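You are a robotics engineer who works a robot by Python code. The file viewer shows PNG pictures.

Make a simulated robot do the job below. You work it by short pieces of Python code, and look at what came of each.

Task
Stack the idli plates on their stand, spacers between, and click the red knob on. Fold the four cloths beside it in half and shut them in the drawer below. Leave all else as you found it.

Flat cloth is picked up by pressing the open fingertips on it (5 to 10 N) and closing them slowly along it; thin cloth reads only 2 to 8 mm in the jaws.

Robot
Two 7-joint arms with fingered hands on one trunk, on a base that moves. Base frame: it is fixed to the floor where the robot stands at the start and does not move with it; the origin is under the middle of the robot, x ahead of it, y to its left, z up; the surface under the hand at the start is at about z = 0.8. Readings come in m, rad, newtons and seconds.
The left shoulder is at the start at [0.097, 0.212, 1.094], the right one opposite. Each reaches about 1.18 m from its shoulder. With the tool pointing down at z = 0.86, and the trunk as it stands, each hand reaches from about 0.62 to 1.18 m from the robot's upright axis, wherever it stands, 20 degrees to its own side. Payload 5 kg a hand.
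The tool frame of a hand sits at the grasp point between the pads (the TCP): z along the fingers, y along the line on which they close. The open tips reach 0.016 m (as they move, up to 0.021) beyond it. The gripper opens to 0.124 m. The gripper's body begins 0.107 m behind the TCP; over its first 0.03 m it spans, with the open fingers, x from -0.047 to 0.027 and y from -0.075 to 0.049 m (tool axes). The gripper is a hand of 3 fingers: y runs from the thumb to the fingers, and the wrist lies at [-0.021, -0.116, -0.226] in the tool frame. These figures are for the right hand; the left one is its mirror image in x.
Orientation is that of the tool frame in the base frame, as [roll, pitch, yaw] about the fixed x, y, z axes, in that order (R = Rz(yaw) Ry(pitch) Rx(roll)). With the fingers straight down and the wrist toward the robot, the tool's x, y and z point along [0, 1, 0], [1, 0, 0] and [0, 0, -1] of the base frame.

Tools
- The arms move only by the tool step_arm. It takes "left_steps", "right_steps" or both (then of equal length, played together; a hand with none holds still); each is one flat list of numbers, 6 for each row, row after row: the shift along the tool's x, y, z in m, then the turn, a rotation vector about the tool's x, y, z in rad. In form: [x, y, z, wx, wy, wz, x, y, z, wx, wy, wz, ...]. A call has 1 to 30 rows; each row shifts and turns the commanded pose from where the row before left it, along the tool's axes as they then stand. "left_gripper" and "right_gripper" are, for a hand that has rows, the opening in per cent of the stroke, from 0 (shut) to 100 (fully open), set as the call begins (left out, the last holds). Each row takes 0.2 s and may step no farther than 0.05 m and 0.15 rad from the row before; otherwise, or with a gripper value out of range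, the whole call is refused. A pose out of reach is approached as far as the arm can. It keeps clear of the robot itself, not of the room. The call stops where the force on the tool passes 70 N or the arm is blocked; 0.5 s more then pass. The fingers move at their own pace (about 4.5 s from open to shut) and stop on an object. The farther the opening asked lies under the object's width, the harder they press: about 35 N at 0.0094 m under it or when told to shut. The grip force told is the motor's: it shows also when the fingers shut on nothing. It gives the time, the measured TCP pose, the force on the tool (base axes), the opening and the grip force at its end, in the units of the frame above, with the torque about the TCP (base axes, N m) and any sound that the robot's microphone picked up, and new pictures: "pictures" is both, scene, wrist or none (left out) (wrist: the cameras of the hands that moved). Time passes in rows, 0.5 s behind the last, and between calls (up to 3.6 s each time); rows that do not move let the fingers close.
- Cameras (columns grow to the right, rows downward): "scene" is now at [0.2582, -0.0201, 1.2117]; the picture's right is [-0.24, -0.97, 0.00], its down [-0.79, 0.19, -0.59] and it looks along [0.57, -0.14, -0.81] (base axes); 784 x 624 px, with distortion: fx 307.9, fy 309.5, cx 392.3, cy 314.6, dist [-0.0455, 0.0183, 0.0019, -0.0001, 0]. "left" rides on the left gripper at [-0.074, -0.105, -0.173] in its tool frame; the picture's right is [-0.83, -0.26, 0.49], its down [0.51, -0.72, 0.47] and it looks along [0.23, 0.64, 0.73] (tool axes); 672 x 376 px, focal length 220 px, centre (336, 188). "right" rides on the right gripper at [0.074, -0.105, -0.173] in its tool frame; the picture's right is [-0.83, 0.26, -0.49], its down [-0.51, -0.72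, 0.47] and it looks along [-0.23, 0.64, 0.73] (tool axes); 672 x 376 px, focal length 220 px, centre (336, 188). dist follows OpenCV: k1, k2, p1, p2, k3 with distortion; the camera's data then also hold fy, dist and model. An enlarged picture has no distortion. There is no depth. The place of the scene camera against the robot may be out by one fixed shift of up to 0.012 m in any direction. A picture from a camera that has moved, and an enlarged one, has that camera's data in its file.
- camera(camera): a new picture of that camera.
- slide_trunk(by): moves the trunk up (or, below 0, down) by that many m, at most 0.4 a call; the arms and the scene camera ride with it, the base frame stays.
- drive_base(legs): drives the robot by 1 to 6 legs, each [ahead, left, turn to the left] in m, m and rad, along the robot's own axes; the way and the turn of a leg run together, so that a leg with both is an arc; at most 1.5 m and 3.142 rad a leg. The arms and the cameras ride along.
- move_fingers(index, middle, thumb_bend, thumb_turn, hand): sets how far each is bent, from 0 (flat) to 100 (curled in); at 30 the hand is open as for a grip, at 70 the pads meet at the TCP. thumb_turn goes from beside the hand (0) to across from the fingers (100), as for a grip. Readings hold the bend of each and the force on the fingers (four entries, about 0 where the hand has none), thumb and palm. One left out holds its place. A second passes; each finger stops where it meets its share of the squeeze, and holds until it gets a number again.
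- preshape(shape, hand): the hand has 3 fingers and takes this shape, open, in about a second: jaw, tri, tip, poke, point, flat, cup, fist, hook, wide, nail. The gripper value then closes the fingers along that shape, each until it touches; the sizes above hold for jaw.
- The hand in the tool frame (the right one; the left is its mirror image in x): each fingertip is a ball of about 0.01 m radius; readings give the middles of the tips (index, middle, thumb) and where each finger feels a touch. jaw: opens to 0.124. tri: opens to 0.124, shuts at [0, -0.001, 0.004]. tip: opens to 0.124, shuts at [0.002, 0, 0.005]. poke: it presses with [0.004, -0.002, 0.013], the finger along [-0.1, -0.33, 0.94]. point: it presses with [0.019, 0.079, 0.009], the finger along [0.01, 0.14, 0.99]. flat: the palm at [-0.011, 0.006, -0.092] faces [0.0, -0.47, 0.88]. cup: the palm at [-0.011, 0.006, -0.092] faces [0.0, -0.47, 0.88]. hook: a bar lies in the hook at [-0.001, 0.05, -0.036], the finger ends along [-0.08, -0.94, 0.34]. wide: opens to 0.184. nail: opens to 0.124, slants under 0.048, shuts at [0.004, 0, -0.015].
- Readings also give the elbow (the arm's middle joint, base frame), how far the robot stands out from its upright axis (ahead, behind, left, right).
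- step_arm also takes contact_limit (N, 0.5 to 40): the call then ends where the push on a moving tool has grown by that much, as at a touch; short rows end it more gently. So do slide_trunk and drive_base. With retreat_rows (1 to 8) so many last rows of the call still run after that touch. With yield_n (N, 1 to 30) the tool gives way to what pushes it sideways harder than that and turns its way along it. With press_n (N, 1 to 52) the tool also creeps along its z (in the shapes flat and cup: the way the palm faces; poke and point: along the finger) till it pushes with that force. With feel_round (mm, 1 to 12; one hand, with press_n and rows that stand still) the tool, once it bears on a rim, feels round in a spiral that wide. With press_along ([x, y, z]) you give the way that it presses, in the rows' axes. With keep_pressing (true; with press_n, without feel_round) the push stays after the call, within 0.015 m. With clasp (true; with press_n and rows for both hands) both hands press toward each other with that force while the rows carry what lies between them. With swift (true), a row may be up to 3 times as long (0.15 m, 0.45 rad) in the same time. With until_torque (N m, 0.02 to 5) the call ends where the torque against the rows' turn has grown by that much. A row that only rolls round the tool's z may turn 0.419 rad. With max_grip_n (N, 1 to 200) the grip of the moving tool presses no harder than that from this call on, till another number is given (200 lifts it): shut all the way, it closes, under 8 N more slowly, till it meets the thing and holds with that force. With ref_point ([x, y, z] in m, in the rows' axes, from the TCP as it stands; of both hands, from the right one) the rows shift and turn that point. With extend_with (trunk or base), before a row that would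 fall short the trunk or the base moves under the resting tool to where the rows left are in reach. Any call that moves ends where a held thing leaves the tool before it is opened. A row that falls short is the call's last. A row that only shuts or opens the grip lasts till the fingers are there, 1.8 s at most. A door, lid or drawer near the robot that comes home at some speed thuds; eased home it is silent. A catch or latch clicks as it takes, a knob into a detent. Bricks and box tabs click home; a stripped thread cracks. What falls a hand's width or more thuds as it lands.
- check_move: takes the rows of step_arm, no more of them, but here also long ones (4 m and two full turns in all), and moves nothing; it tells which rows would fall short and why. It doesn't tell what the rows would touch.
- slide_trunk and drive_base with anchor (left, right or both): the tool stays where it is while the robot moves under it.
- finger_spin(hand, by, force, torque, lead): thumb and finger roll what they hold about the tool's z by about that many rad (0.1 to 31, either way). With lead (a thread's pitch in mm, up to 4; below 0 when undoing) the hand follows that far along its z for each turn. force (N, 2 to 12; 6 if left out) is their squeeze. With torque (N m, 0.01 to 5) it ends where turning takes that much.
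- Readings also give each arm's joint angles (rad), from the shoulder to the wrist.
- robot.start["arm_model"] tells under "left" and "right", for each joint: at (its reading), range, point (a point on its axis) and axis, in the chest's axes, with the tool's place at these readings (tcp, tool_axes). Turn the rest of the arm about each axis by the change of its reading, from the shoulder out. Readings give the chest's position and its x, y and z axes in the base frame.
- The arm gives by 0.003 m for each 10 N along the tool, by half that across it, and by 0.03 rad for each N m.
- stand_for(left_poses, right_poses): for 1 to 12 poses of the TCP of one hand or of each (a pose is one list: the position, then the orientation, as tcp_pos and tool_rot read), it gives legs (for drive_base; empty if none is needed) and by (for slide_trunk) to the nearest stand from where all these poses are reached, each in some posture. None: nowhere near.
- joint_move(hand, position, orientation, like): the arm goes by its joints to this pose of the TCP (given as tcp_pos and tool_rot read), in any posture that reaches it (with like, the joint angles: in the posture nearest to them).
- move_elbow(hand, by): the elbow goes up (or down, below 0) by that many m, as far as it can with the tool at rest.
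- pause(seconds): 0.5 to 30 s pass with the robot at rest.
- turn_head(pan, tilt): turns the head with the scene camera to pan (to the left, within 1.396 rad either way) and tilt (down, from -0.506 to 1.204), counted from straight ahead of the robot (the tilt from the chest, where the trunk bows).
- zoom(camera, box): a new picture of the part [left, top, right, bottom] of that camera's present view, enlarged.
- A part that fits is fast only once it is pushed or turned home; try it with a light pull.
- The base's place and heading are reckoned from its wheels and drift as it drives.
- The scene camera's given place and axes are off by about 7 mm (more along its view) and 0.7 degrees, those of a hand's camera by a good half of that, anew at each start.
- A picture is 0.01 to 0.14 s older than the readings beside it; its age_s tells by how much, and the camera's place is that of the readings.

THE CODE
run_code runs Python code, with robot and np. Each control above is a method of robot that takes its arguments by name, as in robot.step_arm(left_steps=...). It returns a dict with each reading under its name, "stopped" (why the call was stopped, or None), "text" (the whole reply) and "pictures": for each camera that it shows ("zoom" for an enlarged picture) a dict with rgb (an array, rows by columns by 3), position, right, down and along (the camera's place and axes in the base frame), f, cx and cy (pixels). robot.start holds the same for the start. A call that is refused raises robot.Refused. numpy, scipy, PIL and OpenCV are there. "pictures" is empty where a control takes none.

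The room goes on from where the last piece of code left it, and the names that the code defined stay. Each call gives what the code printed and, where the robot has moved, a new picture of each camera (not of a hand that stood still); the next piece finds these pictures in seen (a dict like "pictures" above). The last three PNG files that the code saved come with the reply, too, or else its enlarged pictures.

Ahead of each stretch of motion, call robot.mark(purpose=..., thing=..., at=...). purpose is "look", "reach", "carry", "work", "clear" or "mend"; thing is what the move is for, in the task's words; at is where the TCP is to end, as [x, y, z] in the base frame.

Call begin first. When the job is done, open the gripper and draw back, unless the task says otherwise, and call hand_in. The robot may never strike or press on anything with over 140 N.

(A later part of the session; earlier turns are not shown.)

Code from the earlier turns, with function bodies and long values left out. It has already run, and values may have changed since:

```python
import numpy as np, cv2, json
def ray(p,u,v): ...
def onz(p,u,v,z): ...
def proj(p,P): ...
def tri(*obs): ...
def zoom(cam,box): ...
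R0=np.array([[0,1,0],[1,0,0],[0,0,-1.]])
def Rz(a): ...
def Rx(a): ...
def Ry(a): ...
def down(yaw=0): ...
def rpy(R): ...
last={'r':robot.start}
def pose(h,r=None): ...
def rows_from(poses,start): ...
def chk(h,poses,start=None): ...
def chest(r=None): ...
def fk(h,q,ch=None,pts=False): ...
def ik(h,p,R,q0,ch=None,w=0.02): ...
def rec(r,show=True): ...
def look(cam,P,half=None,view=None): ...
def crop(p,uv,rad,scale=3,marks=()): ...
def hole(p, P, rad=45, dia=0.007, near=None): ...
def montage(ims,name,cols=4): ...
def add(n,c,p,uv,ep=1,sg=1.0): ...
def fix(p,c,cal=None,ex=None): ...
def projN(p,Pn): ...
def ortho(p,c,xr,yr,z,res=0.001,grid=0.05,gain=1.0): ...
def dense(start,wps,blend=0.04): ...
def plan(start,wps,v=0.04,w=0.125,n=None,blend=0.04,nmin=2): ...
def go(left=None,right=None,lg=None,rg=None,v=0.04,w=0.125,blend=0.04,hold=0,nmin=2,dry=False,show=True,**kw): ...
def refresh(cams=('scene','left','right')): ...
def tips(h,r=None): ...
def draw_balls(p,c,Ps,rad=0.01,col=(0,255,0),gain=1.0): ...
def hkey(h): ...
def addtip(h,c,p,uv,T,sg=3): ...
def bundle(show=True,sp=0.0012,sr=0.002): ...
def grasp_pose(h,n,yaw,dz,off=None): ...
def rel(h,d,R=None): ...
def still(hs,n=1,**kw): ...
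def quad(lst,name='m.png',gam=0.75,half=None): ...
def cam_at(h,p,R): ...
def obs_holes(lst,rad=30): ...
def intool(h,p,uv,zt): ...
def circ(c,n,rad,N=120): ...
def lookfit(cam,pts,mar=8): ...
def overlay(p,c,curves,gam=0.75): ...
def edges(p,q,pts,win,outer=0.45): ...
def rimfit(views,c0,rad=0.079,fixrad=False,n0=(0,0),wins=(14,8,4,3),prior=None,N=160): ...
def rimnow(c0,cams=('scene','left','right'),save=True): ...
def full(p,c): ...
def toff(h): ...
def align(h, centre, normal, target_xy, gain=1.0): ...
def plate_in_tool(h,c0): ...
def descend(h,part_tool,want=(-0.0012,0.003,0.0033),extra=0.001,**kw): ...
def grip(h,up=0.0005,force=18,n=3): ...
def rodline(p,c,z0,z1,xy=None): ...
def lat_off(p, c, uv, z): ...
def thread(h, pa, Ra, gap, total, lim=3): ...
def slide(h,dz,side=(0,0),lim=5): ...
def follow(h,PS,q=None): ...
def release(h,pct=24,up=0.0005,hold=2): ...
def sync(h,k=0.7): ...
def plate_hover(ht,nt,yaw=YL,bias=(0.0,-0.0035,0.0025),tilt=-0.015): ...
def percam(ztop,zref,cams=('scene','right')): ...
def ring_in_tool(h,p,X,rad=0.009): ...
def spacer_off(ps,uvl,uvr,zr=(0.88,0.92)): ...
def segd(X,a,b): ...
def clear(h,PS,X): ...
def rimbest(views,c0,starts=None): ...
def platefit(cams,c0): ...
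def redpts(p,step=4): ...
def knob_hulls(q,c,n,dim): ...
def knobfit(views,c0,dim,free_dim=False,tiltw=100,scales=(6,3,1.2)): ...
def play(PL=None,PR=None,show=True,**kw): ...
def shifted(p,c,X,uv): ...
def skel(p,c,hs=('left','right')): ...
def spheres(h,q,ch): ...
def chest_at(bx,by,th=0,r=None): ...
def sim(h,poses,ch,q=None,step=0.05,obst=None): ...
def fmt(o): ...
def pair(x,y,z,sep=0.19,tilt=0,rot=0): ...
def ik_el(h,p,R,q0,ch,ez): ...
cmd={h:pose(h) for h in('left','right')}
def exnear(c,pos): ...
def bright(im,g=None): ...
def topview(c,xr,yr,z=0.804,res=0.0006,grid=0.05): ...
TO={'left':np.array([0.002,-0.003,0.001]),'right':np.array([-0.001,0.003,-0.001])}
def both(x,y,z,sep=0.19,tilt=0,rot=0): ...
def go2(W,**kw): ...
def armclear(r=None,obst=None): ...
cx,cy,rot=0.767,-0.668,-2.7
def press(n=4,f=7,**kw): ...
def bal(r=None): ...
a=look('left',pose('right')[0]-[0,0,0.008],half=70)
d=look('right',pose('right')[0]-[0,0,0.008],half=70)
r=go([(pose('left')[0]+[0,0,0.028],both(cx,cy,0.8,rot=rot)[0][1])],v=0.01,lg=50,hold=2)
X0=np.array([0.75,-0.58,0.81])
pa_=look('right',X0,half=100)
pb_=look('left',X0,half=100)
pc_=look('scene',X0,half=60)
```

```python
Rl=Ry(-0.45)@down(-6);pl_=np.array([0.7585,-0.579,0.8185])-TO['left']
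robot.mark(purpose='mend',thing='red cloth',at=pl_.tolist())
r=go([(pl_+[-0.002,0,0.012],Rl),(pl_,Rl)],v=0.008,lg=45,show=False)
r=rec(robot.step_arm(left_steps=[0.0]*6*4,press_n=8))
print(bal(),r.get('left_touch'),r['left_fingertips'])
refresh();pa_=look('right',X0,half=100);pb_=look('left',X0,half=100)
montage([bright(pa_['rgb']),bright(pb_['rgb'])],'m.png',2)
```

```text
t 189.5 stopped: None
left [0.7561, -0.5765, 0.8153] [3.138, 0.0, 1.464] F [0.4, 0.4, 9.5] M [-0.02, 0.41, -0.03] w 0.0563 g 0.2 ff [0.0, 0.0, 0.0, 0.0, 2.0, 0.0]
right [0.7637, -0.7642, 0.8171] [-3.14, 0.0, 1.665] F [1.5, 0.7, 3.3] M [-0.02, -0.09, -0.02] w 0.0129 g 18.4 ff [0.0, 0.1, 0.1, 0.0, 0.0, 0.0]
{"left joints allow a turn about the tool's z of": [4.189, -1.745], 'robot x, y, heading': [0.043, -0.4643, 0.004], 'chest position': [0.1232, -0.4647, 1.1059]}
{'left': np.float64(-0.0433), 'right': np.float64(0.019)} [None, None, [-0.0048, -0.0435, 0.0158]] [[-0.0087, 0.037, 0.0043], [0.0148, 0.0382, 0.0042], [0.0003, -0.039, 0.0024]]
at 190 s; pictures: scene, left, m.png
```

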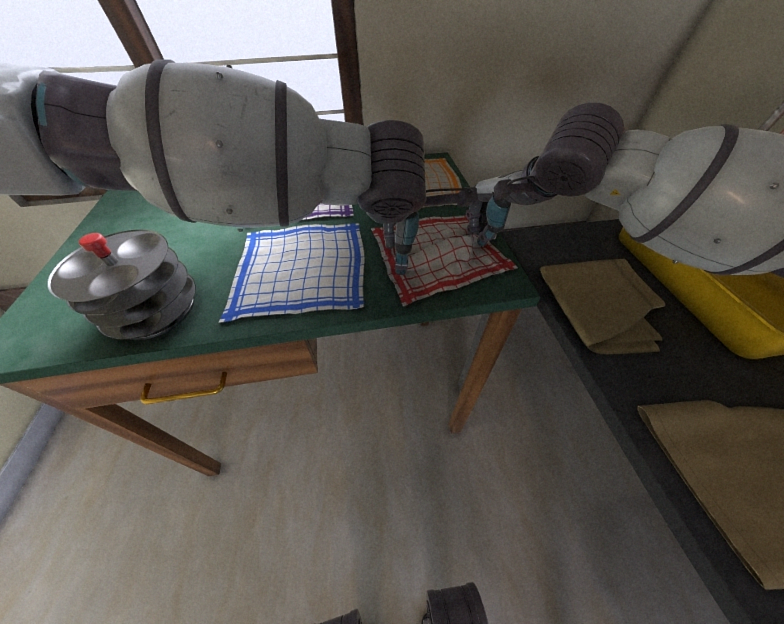

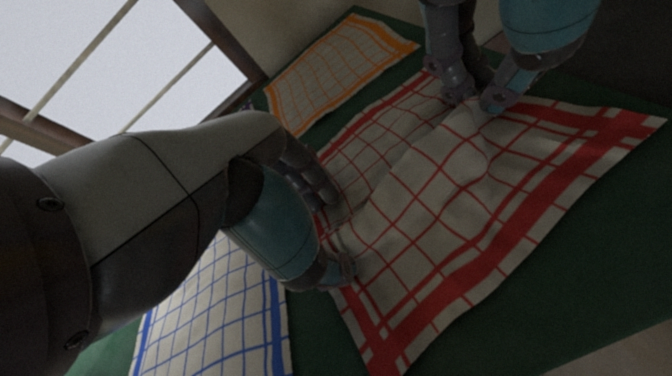

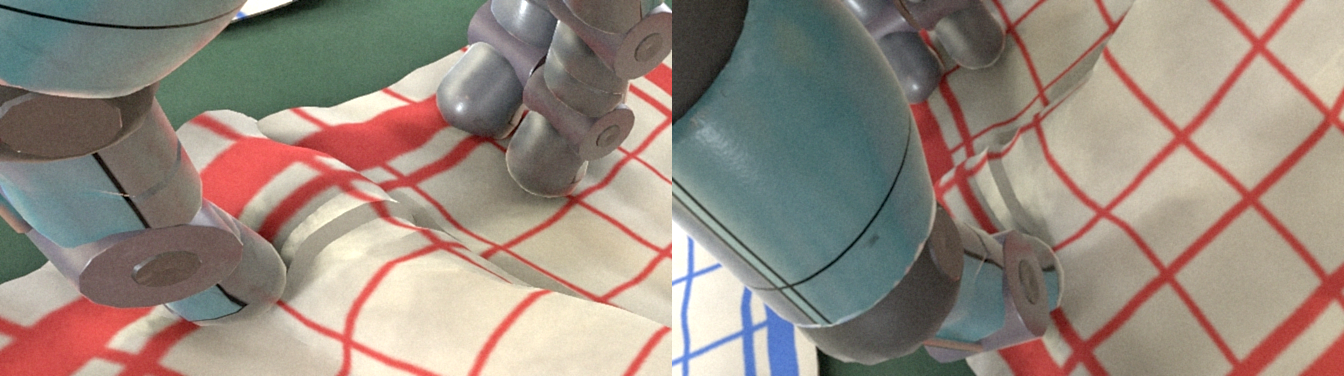

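```python
r=rec(robot.step_arm(left_steps=[0,0,0,0.012,0,0]+[0.0]*6*9,press_n=7,left_gripper=0,max_grip_n=7))
print(bal(),r.get('left_touch'),r['left_fingertips'])
refresh();pa_=look('right',X0,half=100);pb_=look('left',X0,half=100)
montage([bright(pa_['rgb']),bright(pb_['rgb'])],'m.png',2)
```

```text
t 192.0 stopped: None
left [0.7555, -0.5765, 0.8165] [-3.138, 0.0, 1.47] F [-2.1, -0.4, 8.4] M [0.01, 0.17, 0.02] w 0.0 g 5.8 ff [0.1, 0.1, 0.0, 0.0, 3.2, 0.0]
right [0.7634, -0.7643, 0.8171] [-3.14, 0.0, 1.665] F [1.8, 0.9, 2.7] M [-0.01, -0.12, -0.03] w 0.0129 g 17.5 ff [0.0, 0.1, 0.0, 0.1, 0.0, 0.1]
{"left joints allow a turn about the tool's z of": [4.014, -1.745], 'robot x, y, heading': [0.0429, -0.4643, 0.004], 'chest position': [0.1229, -0.4647, 1.1059]}
{'left': np.float64(-0.0163), 'right': np.float64(0.0328)} [None, None, [-0.0045, -0.0161, 0.0168]] [[-0.0087, 0.0139, 0.0049], [0.0144, 0.0032, 0.0061], [-0.0001, -0.0116, 0.0048]]
at 192 s; pictures: scene, left, m.png
```

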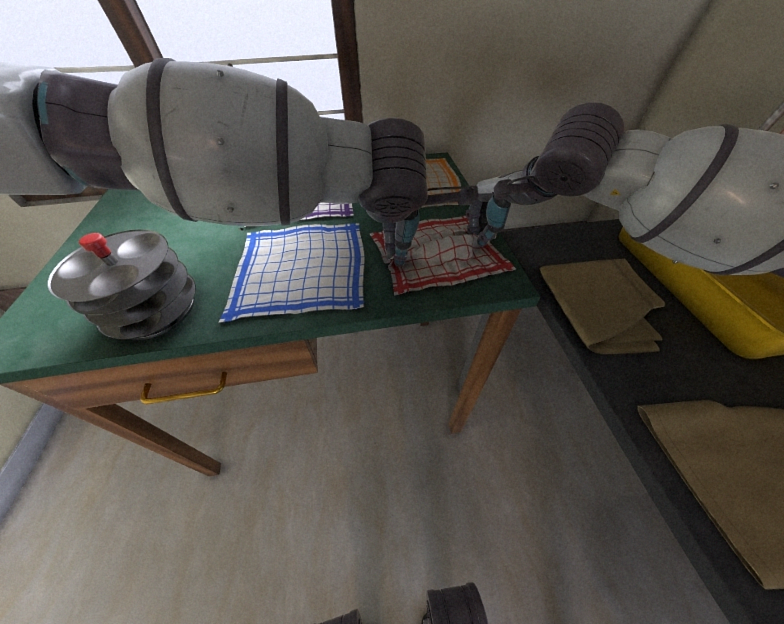

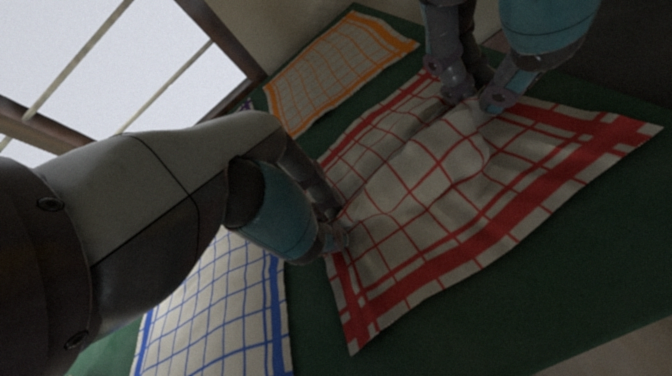

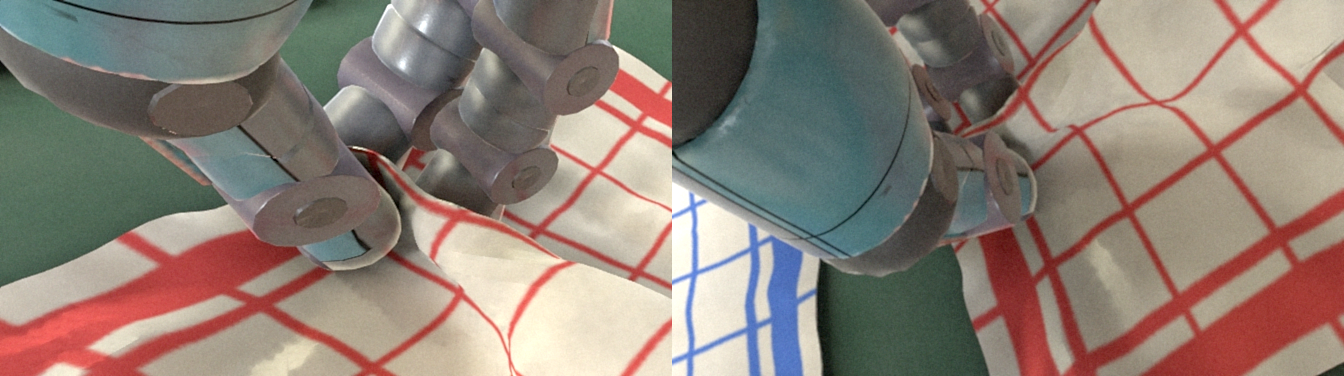

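```python
for h,dz in(('left',0.003),('right',0.001)): cmd[h]=(pose(h)[0]-[0,0,dz],pose(h)[1])
robot.mark(purpose='work',thing='red cloth',at=[0.69,-0.575,0.825])
a,b=both(0.79,-0.668,0.94,sep=0.187);b=(b[0]-[0.013,0,0],b[1])
PL=[(cmd['left'][0]+[0,0,0.003],cmd['left'][1])]*2;PR=[(cmd['right'][0]+[0,0,0.001],cmd['right'][1])]*2
PL+=plan(PL[-1],[a],n=10);PR+=plan(PR[-1],[b],n=10)
r=play(PL,PR,left_gripper=0,right_gripper=0,max_grip_n=20);sync('left');sync('right')
print(r['left_fingertips'],r['right_fingertips'])
refresh();c0=np.array([0.79,-0.668,0.88])
montage([bright(look('scene',c0,half=100)['rgb']),bright(look('left',c0,half=170)['rgb'])],'m.png',2)
```

```text
t 195.2 stopped: None
left [0.7882, -0.5721, 0.9379] [-3.136, -0.003, 1.427] F [0.1, -0.7, -0.3] M [-0.06, 0.0, -0.01] w 0.0 g 20.0 ff [0.0, 0.0, 0.1, 0.0, 0.1, 0.0]
right [0.7785, -0.7646, 0.9395] [-3.136, 0.005, 1.709] F [-0.1, 1.0, -0.3] M [-0.01, -0.04, 0.0] w 0.0129 g 19.9 ff [0.0, 0.1, 0.0, 0.0, 0.0, 0.0]
{"left joints allow a turn about the tool's z of": [3.84, -2.269], "right joints allow a turn about the tool's z of": [5.585, -0.349], 'robot x, y, heading': [0.0429, -0.4643, 0.004], 'chest position': [0.1238, -0.4652, 1.106]}
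  left err [ 0.0002 -0.0006 -0.0011] [ 0.0038  0.0051 -0.0042] q [2.447, 0.384, -1.712, 1.85, 1.148, -1.321, 1.405] elbow [0.5822, -0.1048, 1.2031]
  right err [ 0.0005 -0.0001 -0.0015] [-0.0057  0.0048 -0.0014] q [1.775, 1.11, -0.894, 2.033, -2.021, 1.421, -2.466] elbow [0.3691, -1.0919, 1.0182]
[[-0.0085, 0.0076, 0.0044], [0.0154, 0.0017, 0.005], [0.0004, -0.0104, 0.0043]] [[0.009, 0.022, 0.0046], [-0.0164, 0.0259, 0.0029], [0.0002, 0.0046, -0.0008]]
at 196 s; pictures: scene, right, left, m.png
```

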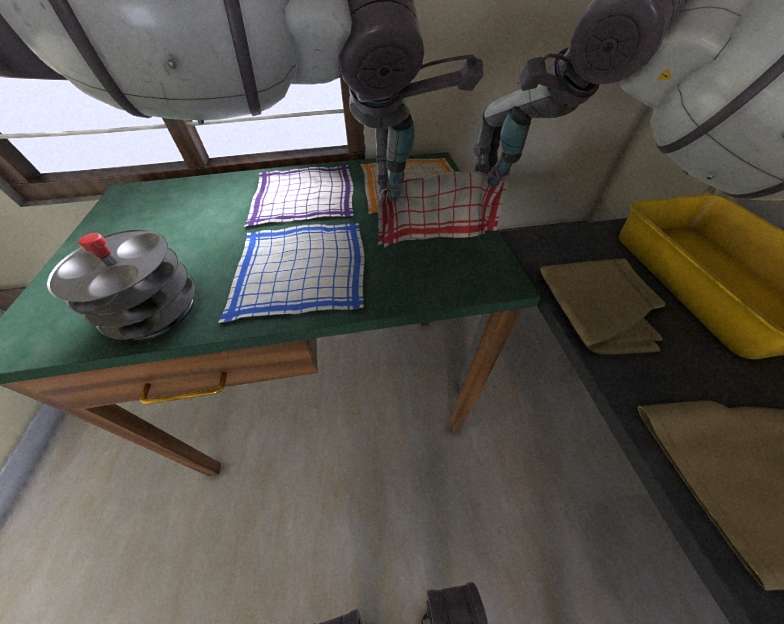

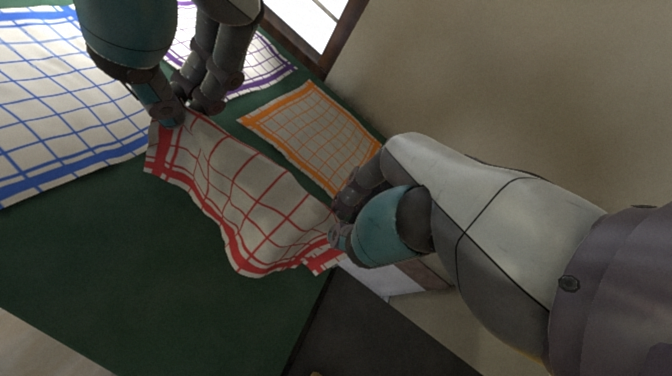

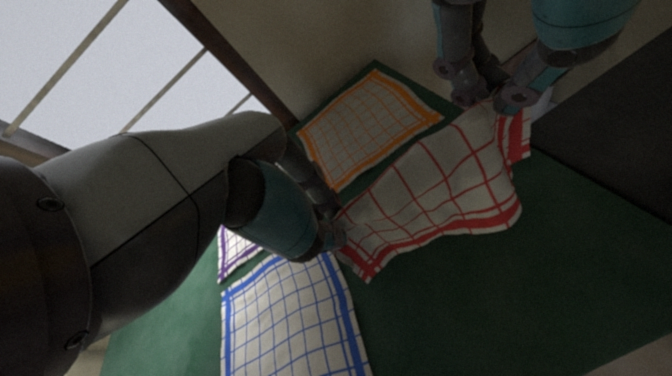

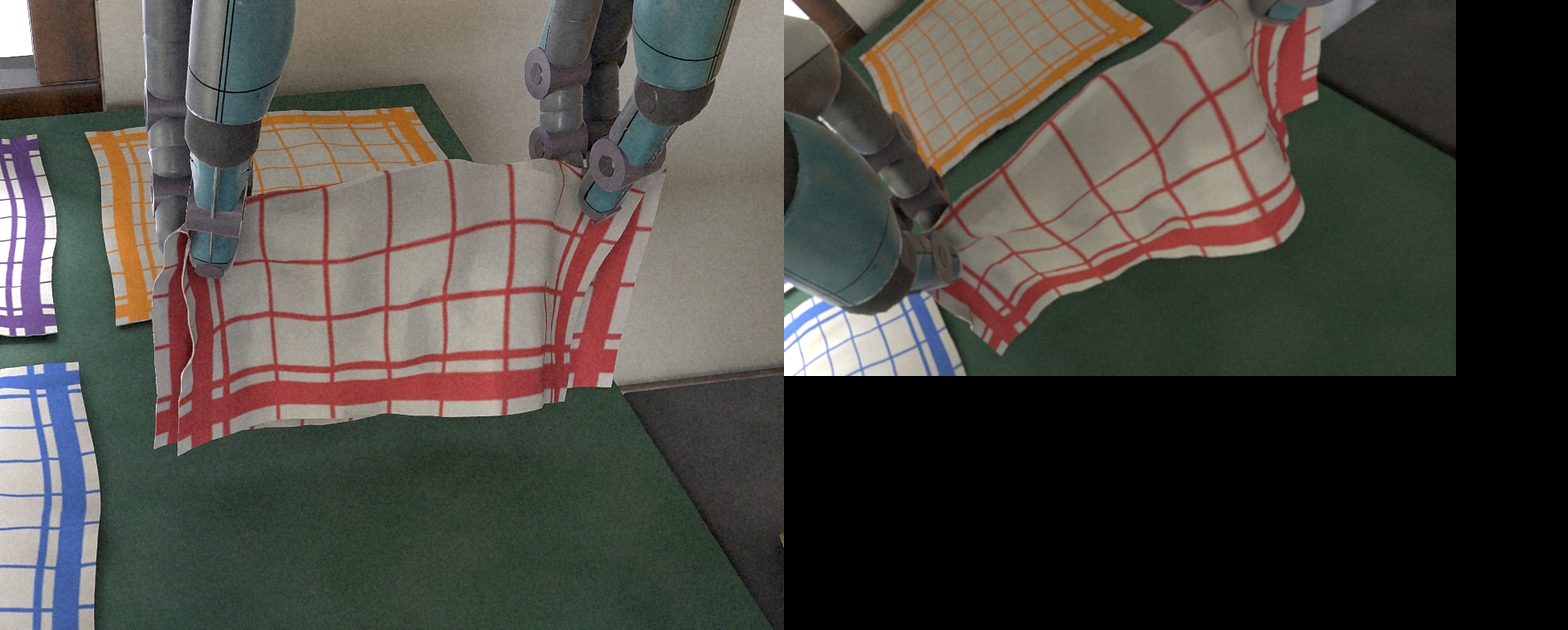

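```python
def bothp(x,y,z,sep,tilt=0,rot=0):
    a,b=both(x,y,z,sep,tilt,rot);o=[]
    for h,w in(('left',a),('right',b)):
        T=np.array(last['r'][h+'_fingertips']);yc=(T[2,1]+T[0,1])/2
        o.append((w[0]-w[1]@np.array([0,yc,0]),w[1]))
    return o
W=[bothp(0.783,-0.668,0.905,0.187),bothp(0.70,-0.668,0.832,0.187,12),bothp(0.68,-0.668,0.828,0.187,15)]
go2(W,dry=True,v=0.016,blend=0.02)
r=go2(W,v=0.016,blend=0.02);print(armclear())
refresh();c0=np.array([0.73,-0.668,0.81])
montage([bright(look('scene',c0,half=100)['rgb']),bright(look('left',c0,half=170)['rgb'])],'m.png',2)
```

```text
13 ['every row is in reach', 'left fingertips at the last pose, as now bent (base frame): [[0.688, -0.581, 0.824], [0.686, -0.557, 0.823], [0.672, -0.57, 0.82]]']
t 199.2 stopped: None
left [0.6809, -0.5718, 0.8266] [2.881, -0.032, 1.434] F [0.0, -2.3, 0.0] M [-0.07, 0.02, -0.03] w 0.0 g 19.6 ff [0.0, 0.0, 0.0, 0.0, 0.0, 0.0]
right [0.6685, -0.7661, 0.8253] [2.885, 0.034, 1.709] F [0.1, 2.7, -0.3] M [-0.02, -0.03, 0.01] w 0.0129 g 20.0 ff [0.1, 0.0, 0.0, 0.0, 0.0, 0.0]
{"left joints allow a turn about the tool's z of": [1.396, -1.222], "right joints allow a turn about the tool's z of": [5.411, -0.524], 'robot x, y, heading': [0.043, -0.4643, 0.004], 'chest position': [0.1239, -0.465, 1.1061]}
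  left rows 13 err [ 0.0016 -0.0001 -0.0008] [-0.0042 -0.0007 -0.0019] q [2.327, 0.353, -1.887, 2.218, 0.616, -1.522, 1.859] elbow [0.597, -0.1179, 1.1429]
  right rows 13 err [ 0.0002  0.0003 -0.0003] [0.0016 0.003  0.0032] q [1.414, 1.44, -0.976, 2.424, -2.552, 0.993, -2.07] elbow [0.2231, -1.147, 1.0439]
{'left': np.float64(0.136), 'right': np.float64(0.51)}
at 199 s; pictures: scene, right, left, m.png
```

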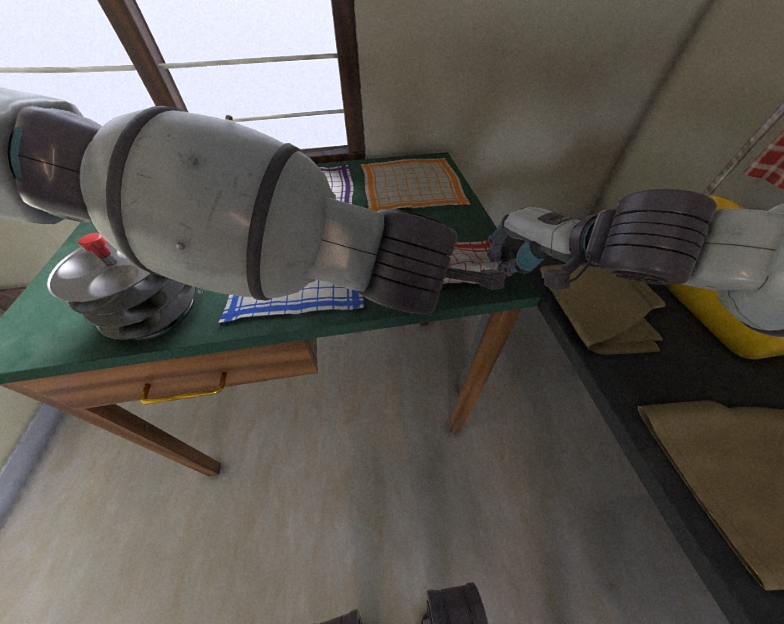

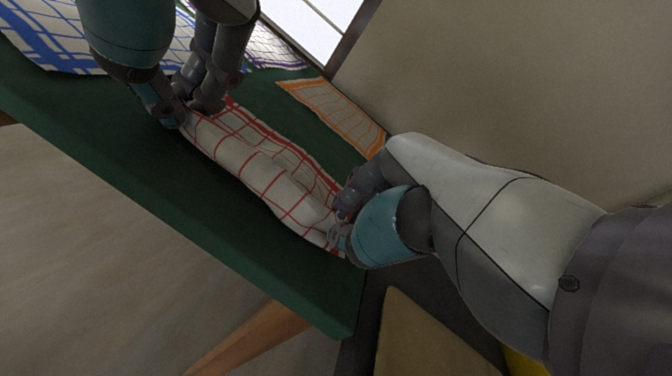

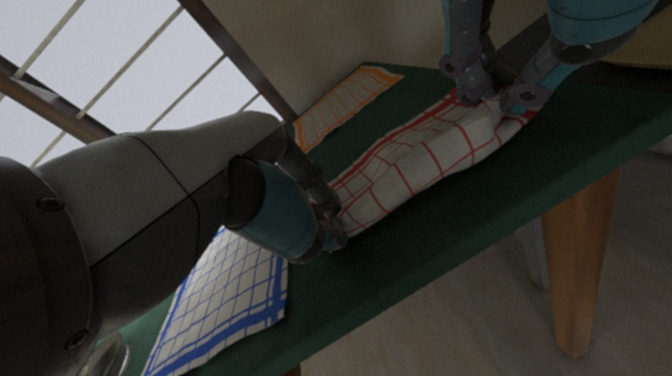

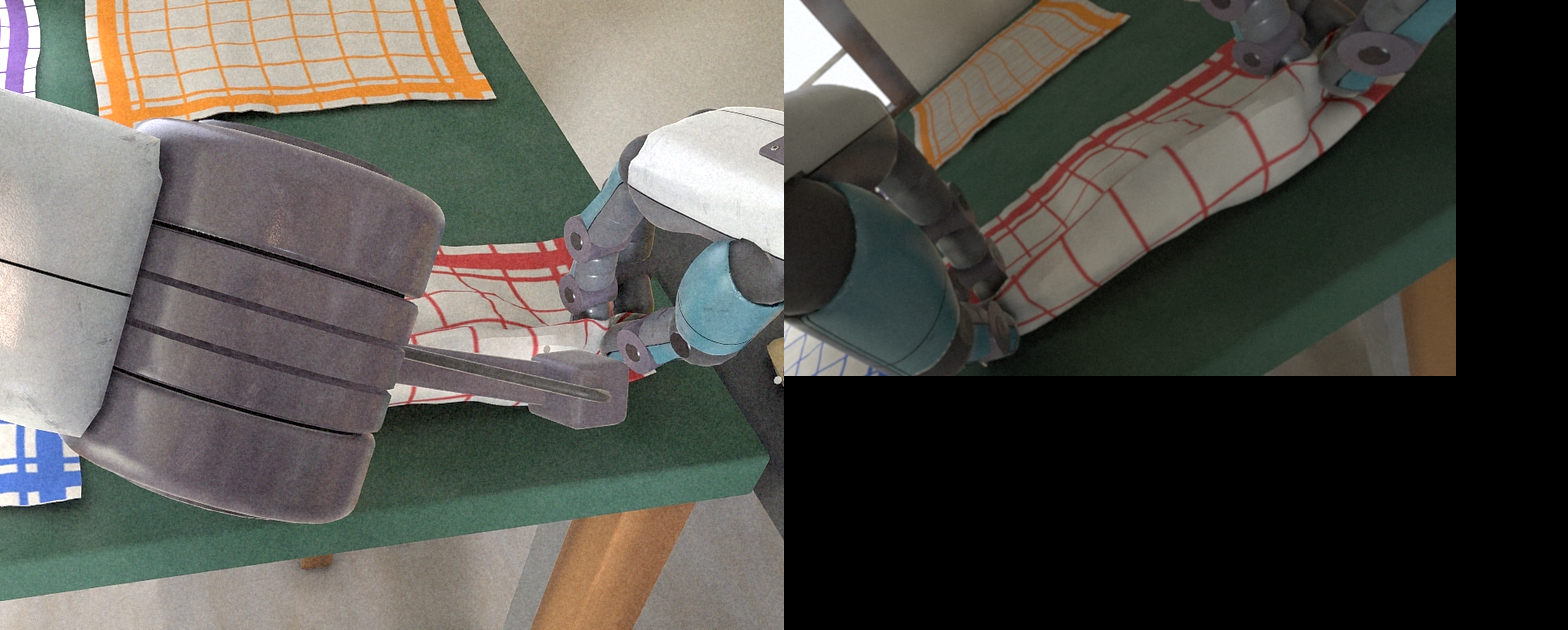

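```python
To=topview('scene',(0.89,1.22),(-0.85,-0.52),res=0.00066)
robot.mark(purpose='clear',thing='red cloth',at=[0.70,-0.57,0.90])
def letgo(back=0.018,up=0.06,pct=32,hold=4,dx=0.0):
    PS={}
    for h in('left','right'):
        p,R=cmd[h];PS[h]=[(p+[0,0,0.0005*k],R) for k in range(1,hold+1)]
        PS[h]+=plan(PS[h][-1],[(p+[-back,0,0.016],R),(p+[-back*0.6+dx,0,up],Ry(7)@R)],n=7,blend=0.015)
    return play(PS['left'],PS['right'],left_gripper=pct,right_gripper=pct)
r=letgo()
refresh();montage([To,topview('left',(0.61,0.94),(-0.84,-0.51),res=0.00066),topview('right',(0.61,0.94),(-0.84,-0.51),res=0.00066)],'m.png',3)
```

```text
t 202.6 stopped: None
left [0.67, -0.5722, 0.8863] [3.002, -0.023, 1.431] F [-0.4, 0.0, 0.2] M [0.0, -0.03, 0.01] w 0.0395 g 0.1 ff [0.1, 0.1, 0.0, 0.1, 0.0, 0.0]
right [0.6582, -0.7665, 0.885] [3.0, 0.014, 1.71] F [-0.4, 0.3, -0.1] M [-0.05, -0.06, -0.05] w 0.0406 g 0.1 ff [0.0, 0.0, 0.0, 0.1, 0.1, 0.0]
{"left joints allow a turn about the tool's z of": [4.538, -1.396], "right joints allow a turn about the tool's z of": [5.411, -0.524], 'robot x, y, heading': [0.043, -0.4643, 0.004], 'chest position': [0.1234, -0.4651, 1.1097]}
  left err [ 0.0015 -0.0005 -0.0011] [ 0.0034 -0.0018 -0.0015] q [2.391, 0.384, -1.768, 2.204, 0.866, -1.496, 1.756] elbow [0.5869, -0.105, 1.1809]
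  right err [ 0.0007 -0.0001 -0.0006] [ 0.0058 -0.0025  0.001 ] q [1.532, 1.422, -0.888, 2.412, -2.225, 1.147, -2.215] elbow [0.234, -1.1452, 1.0558]
at 203 s; pictures: scene, right, left, m.png
```

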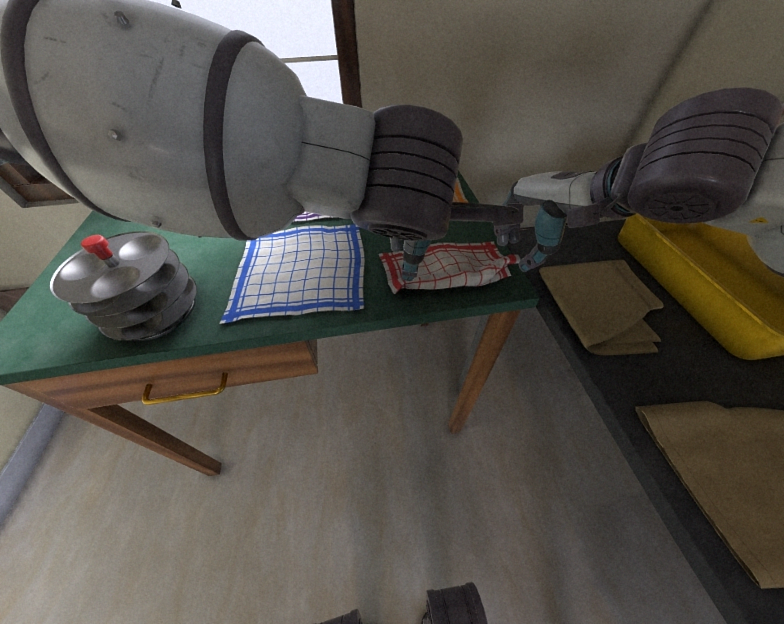

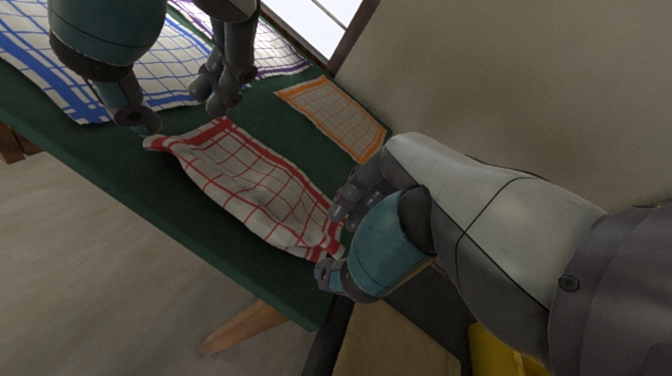

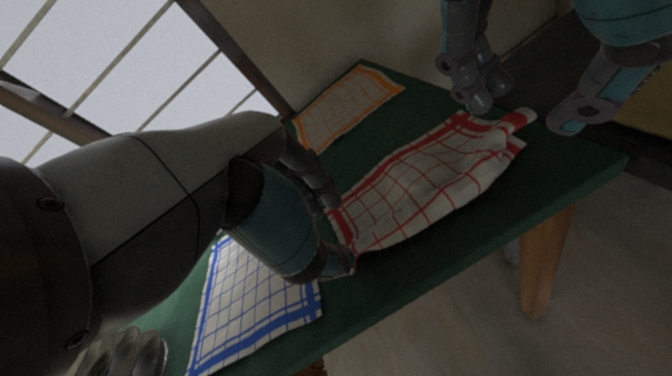

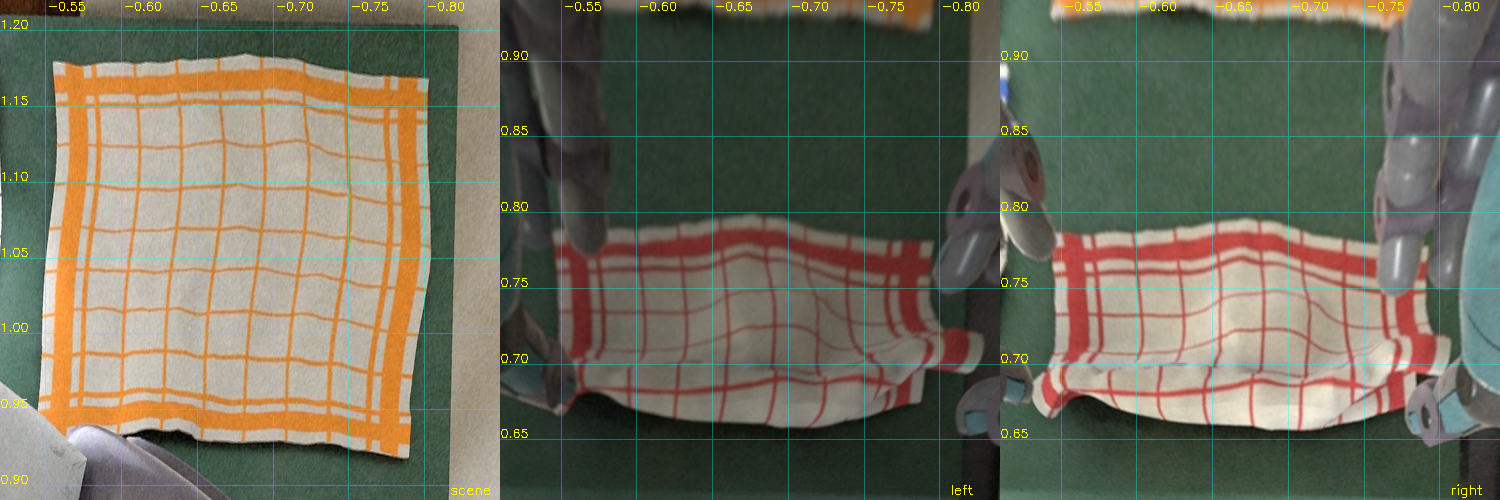

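```python
c0=np.array([0.72,-0.668,0.81])
pa_=look('scene',c0,half=80);pb_=look('left',c0,half=150);pc_=look('right',c0,half=150)
montage([bright(pa_['rgb'])[120:500],bright(pb_['rgb']),bright(pc_['rgb'])],'m.png',2)
```

```text
at 203 s; pictures: m.png
```

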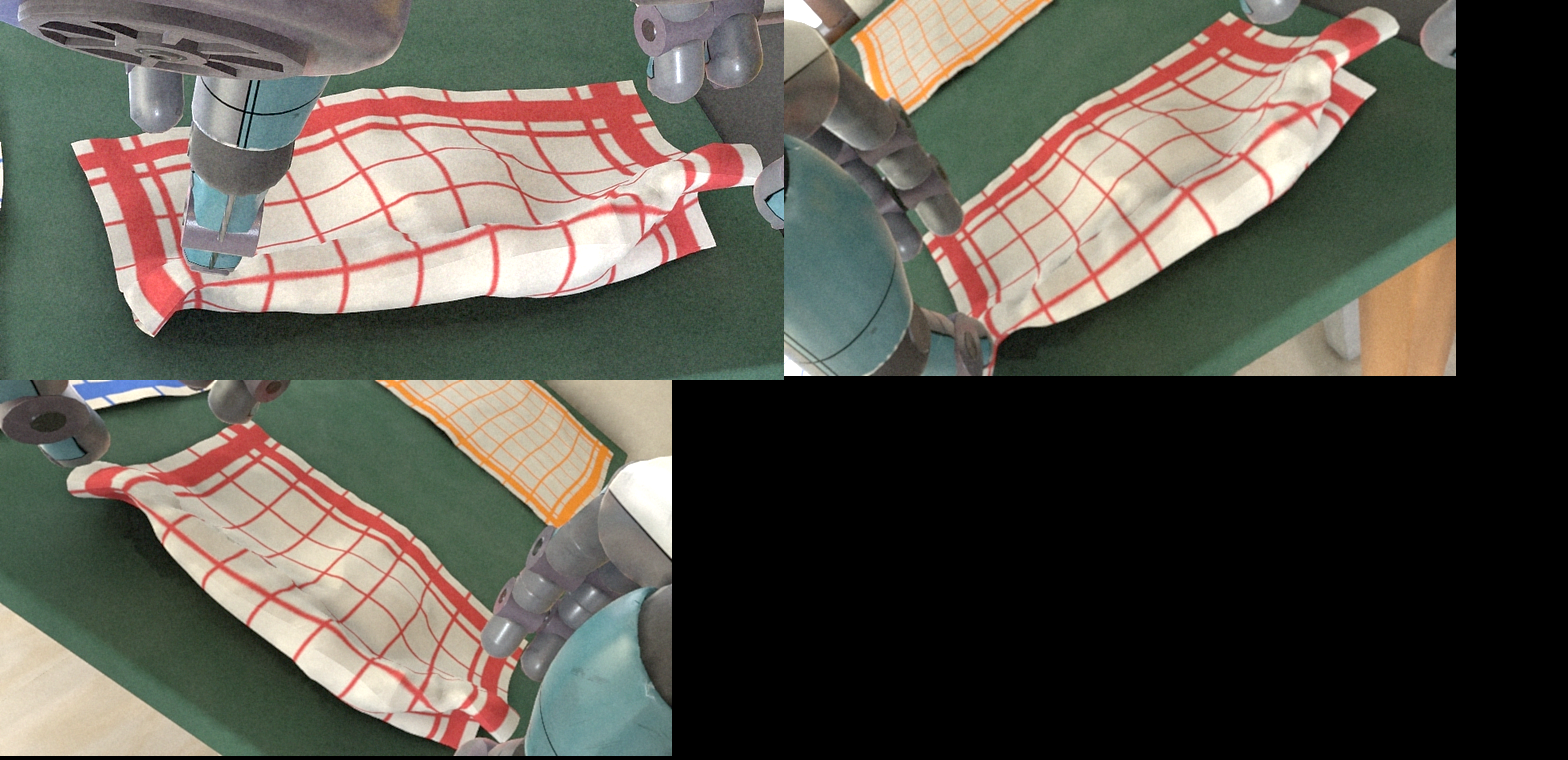

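```python
qa,qb,qc=full(pa_,'scene'),full(pb_,'left'),full(pc_,'right')
Sx=[(265,283),(343,268),(420,250),(494,226),(570,225)];Lx=[(251,290),(301,265),(351,243),(408,196),(459,152)];Rx_=[(170,147),(218,183),(277,212),(330,242),(372,280)]
for s_,l_,r_ in zip(Sx,Lx,Rx_): print(tri((qa,s_[0],s_[1]+120),(qb,*l_),(qc,*r_)))
print('lower right corner',tri((qa,715,245+120),(qb,1376-784,91),(qc,458,748-380)))
print('upper right corner',tri((qa,633,81+120),(qb,1229-784,12)))
print('upper left corner',tri((qa,71,142+120),(qc,249,421-380)))
print('crease right end',tri((qa,757,150+120),(qb,1395-784,18)))
print('crease left end',tri((qa,153,335+120),(qc,70,485-380)))
YF=0
def pair(x,y,z,sep=0.2,tilt=0,rot=0,roll=1.5):
    Q=Rz(rot);c=np.array([x,y,z])
    return (c+Q@[0,sep/2,0],Q@Ry(-tilt)@Rx(-roll)@R0),(c+Q@[0,-sep/2,0],Q@Ry(-tilt)@Rx(roll)@R0)
def both(x,y,z,sep=0.2,tilt=0,rot=0,roll=1.5):
    a,b=pair(x,y,z,sep,tilt,rot,roll);return (a[0]-TO['left'],a[1]),(b[0]-TO['right'],b[1])
for sep,roll in((0.2,0),(0.2,1.5),(0.16,8),(0.15,10)):
    print(sep,roll);go2([both(0.70,-0.668,0.85,sep,0,0,roll)],dry=True)
    a,b=both(0.70,-0.668,0.85,sep,0,0,roll);print((a[0]+a[1]@[-0.074,-0.105,-0.173])-(b[0]+b[1]@[0.074,-0.105,-0.173]))
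```

```text
(array([ 0.6687, -0.5972,  0.8295]), [0.0034, 0.0075, 0.0043])
(array([ 0.6639, -0.6252,  0.8339]), [0.0017, 0.0047, 0.003])
(array([ 0.663 , -0.6525,  0.8364]), [0.0008, 0.0019, 0.0017])
(array([ 0.6628, -0.6816,  0.8422]), [0.0011, 0.0022, 0.0014])
(array([ 0.6618, -0.7094,  0.8413]), [0.0017, 0.0022, 0.001])
lower right corner (array([ 0.6647, -0.7754,  0.8163]), [0.002, 0.0023, 0.0013])
upper right corner (array([ 0.8191, -0.8204,  0.7669]), [0.0009, 0.0009])
upper left corner (array([ 0.7913, -0.5435,  0.7984]), [0.0007, 0.0007])
crease right end (array([ 0.6486, -0.7652,  0.8765]), [0.0004, 0.0004])
crease left end (array([ 0.6556, -0.5518,  0.8218]), [0.0013, 0.0013])
0.2 0
4 ['every row is in reach', 'left fingertips at the last pose, as now bent (base frame): [[0.729, -0.574, 0.843], [0.729, -0.549, 0.843], [0.668, -0.565, 0.844]]']
[-0.003  0.058 -0.002]
0.2 1.5
4 ['every row is in reach', 'left fingertips at the last pose, as now bent (base frame): [[0.729, -0.574, 0.844], [0.729, -0.549, 0.843], [0.668, -0.565, 0.844]]']
[-0.003   0.0671 -0.002 ]
0.16 8
4 ['every row is in reach', 'left fingertips at the last pose, as now bent (base frame): [[0.729, -0.595, 0.845], [0.729, -0.57, 0.841], [0.668, -0.586, 0.844]]']
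[-0.003   0.0676 -0.002 ]
0.15 10
4 ['every row is in reach', 'left fingertips at the last pose, as now bent (base frame): [[0.729, -0.6, 0.845], [0.729, -0.575, 0.841], [0.668, -0.591, 0.844]]']
[-0.003   0.0703 -0.002 ]
at 203 s; pictures: scene
```

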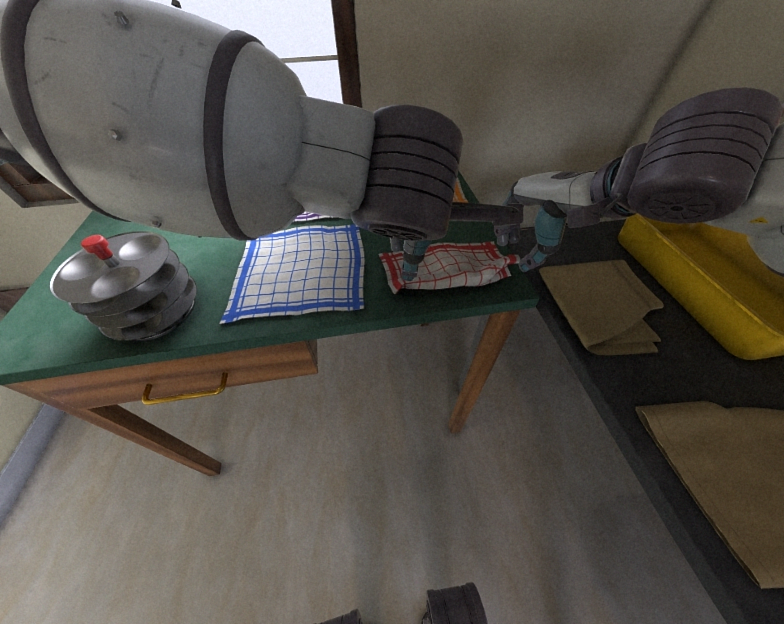

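```python
a,b=both(0.681,-0.666,0.823,0.142,0,0,10);b=(b[0]+[-0.001,0,0.012],b[1])
robot.mark(purpose='mend',thing='red cloth',at=a[0].tolist())
r=go([(a[0]+[0,0,0.035],a[1]),a],[(b[0]+[0,0,0.03],b[1]),b],lg=40,rg=40,v=0.012,w=0.06,contact_limit=6)
refresh();c0=np.array([0.69,-0.668,0.82])
montage([bright(look('scene',c0,half=80)['rgb'])[120:500],bright(look('left',c0,half=150)['rgb']),bright(look('right',c0,half=150)['rgb'])],'m.png',2)
```

```text
t 206.0 stopped: None
left [0.6801, -0.5924, 0.8207] [3.136, 0.173, 1.572] F [0.0, 0.0, 0.0] M [-0.01, 0.0, 0.01] w 0.0482 g 0.0 ff [0.0, 0.0, 0.0, 0.0, 0.0, 0.0]
right [0.6813, -0.7403, 0.8352] [3.138, -0.175, 1.575] F [0.0, 0.2, 0.6] M [-0.06, 0.04, -0.01] w 0.0487 g 0.1 ff [0.1, 0.1, 0.0, 0.1, 0.1, 0.0]
{"left joints allow a turn about the tool's z of": [1.222, -1.396], "right joints allow a turn about the tool's z of": [5.411, -0.524], 'robot x, y, heading': [0.0429, -0.4643, 0.004], 'chest position': [0.1245, -0.465, 1.1045]}
  left rows 10 err [ 0.0011 -0.0004 -0.0013] [ 0.0015 -0.0055  0.0022] q [2.258, 0.4, -1.759, 2.128, 0.852, -1.395, 1.902] elbow [0.593, -0.097, 1.1139]
  right rows 10 err [ 0.0003 -0.0003 -0.0008] [ 0.0005 -0.0035  0.0036] q [1.496, 1.312, -0.899, 2.299, -2.15, 1.166, -2.089] elbow [0.272, -1.131, 1.0129]
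at 206 s; pictures: scene, right, left, m.png
```

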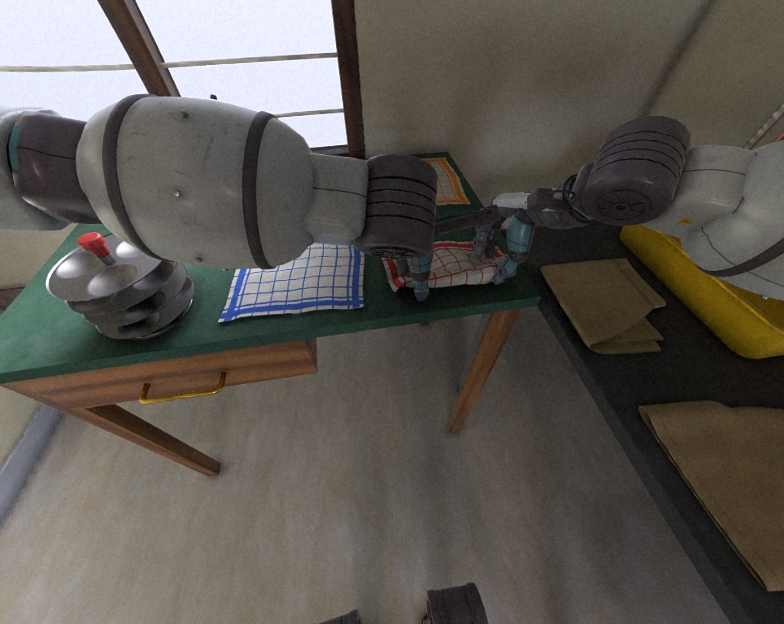

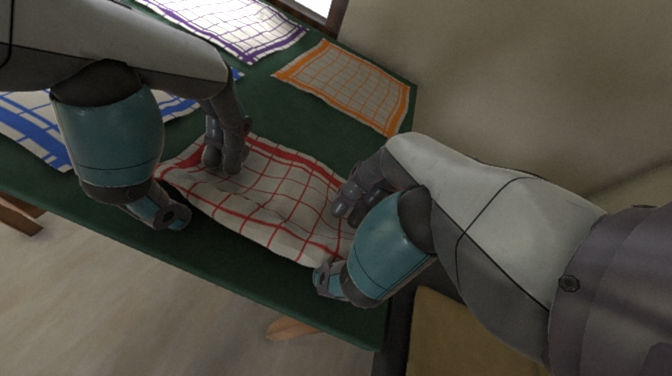

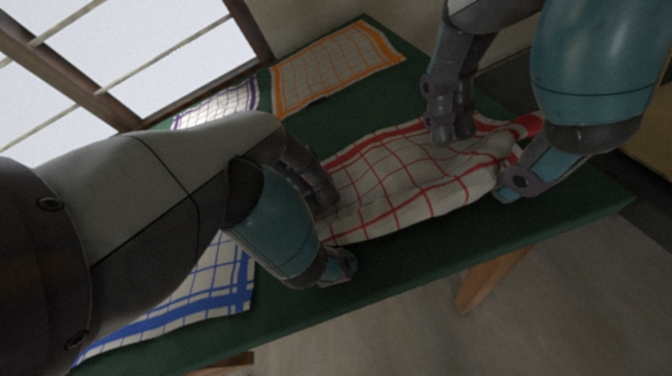

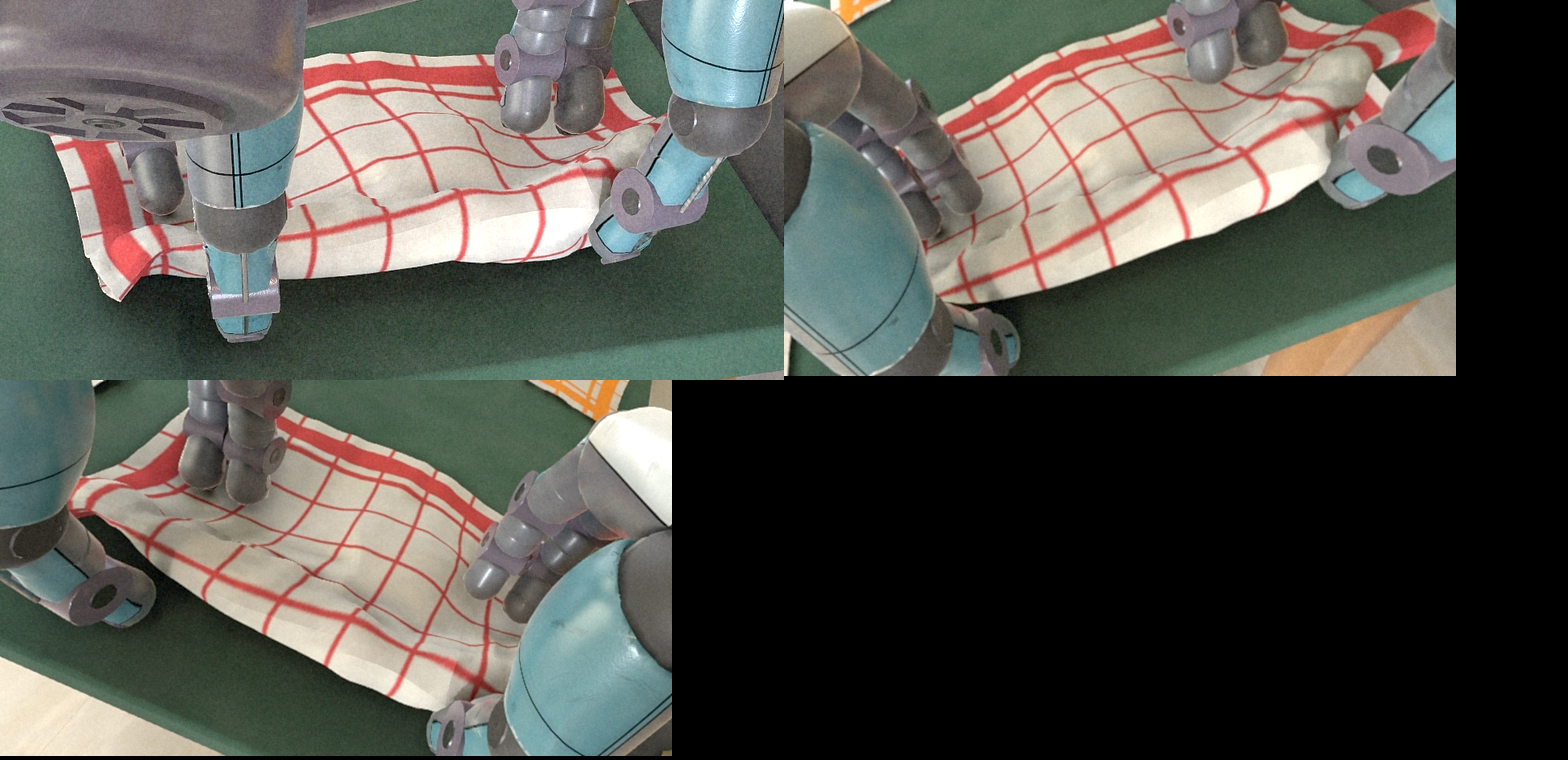

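```python
def close2(n=9,force=18,**kw):
    r=rec(robot.step_arm(left_steps=[0.0]*6*n,right_steps=[0.0]*6*n,left_gripper=0,right_gripper=0,max_grip_n=force,**kw),False)
    for h in('left','right'): print(h,r[h+'_tcp_pos'],r[h+'_force'],'w',r[h+'_gripper_width'],'g',r[h+'_grasp_force'],r[h+'_fingertips'])
    return r
r=close2(8)
refresh();ims=[bright(look('left',c0,half=150)['rgb']),bright(look('right',c0,half=150)['rgb'])]
montage(ims,'m.png',2)
```

```text
left [0.6799, -0.5925, 0.821] [-0.2, -0.2, 0.4] w 0.0 g 18.0 [[-0.0053, 0.0043, 0.0058], [0.0158, 0.0024, 0.0048], [0.0015, -0.0118, 0.0052]]
right [0.6813, -0.7404, 0.8355] [0.1, 0.3, 0.5] w 0.0 g 18.2 [[0.0089, 0.0034, 0.0051], [-0.0147, 0.0021, 0.0053], [0.0012, -0.0121, 0.0043]]
at 210 s; pictures: scene, right, left, m.png
```

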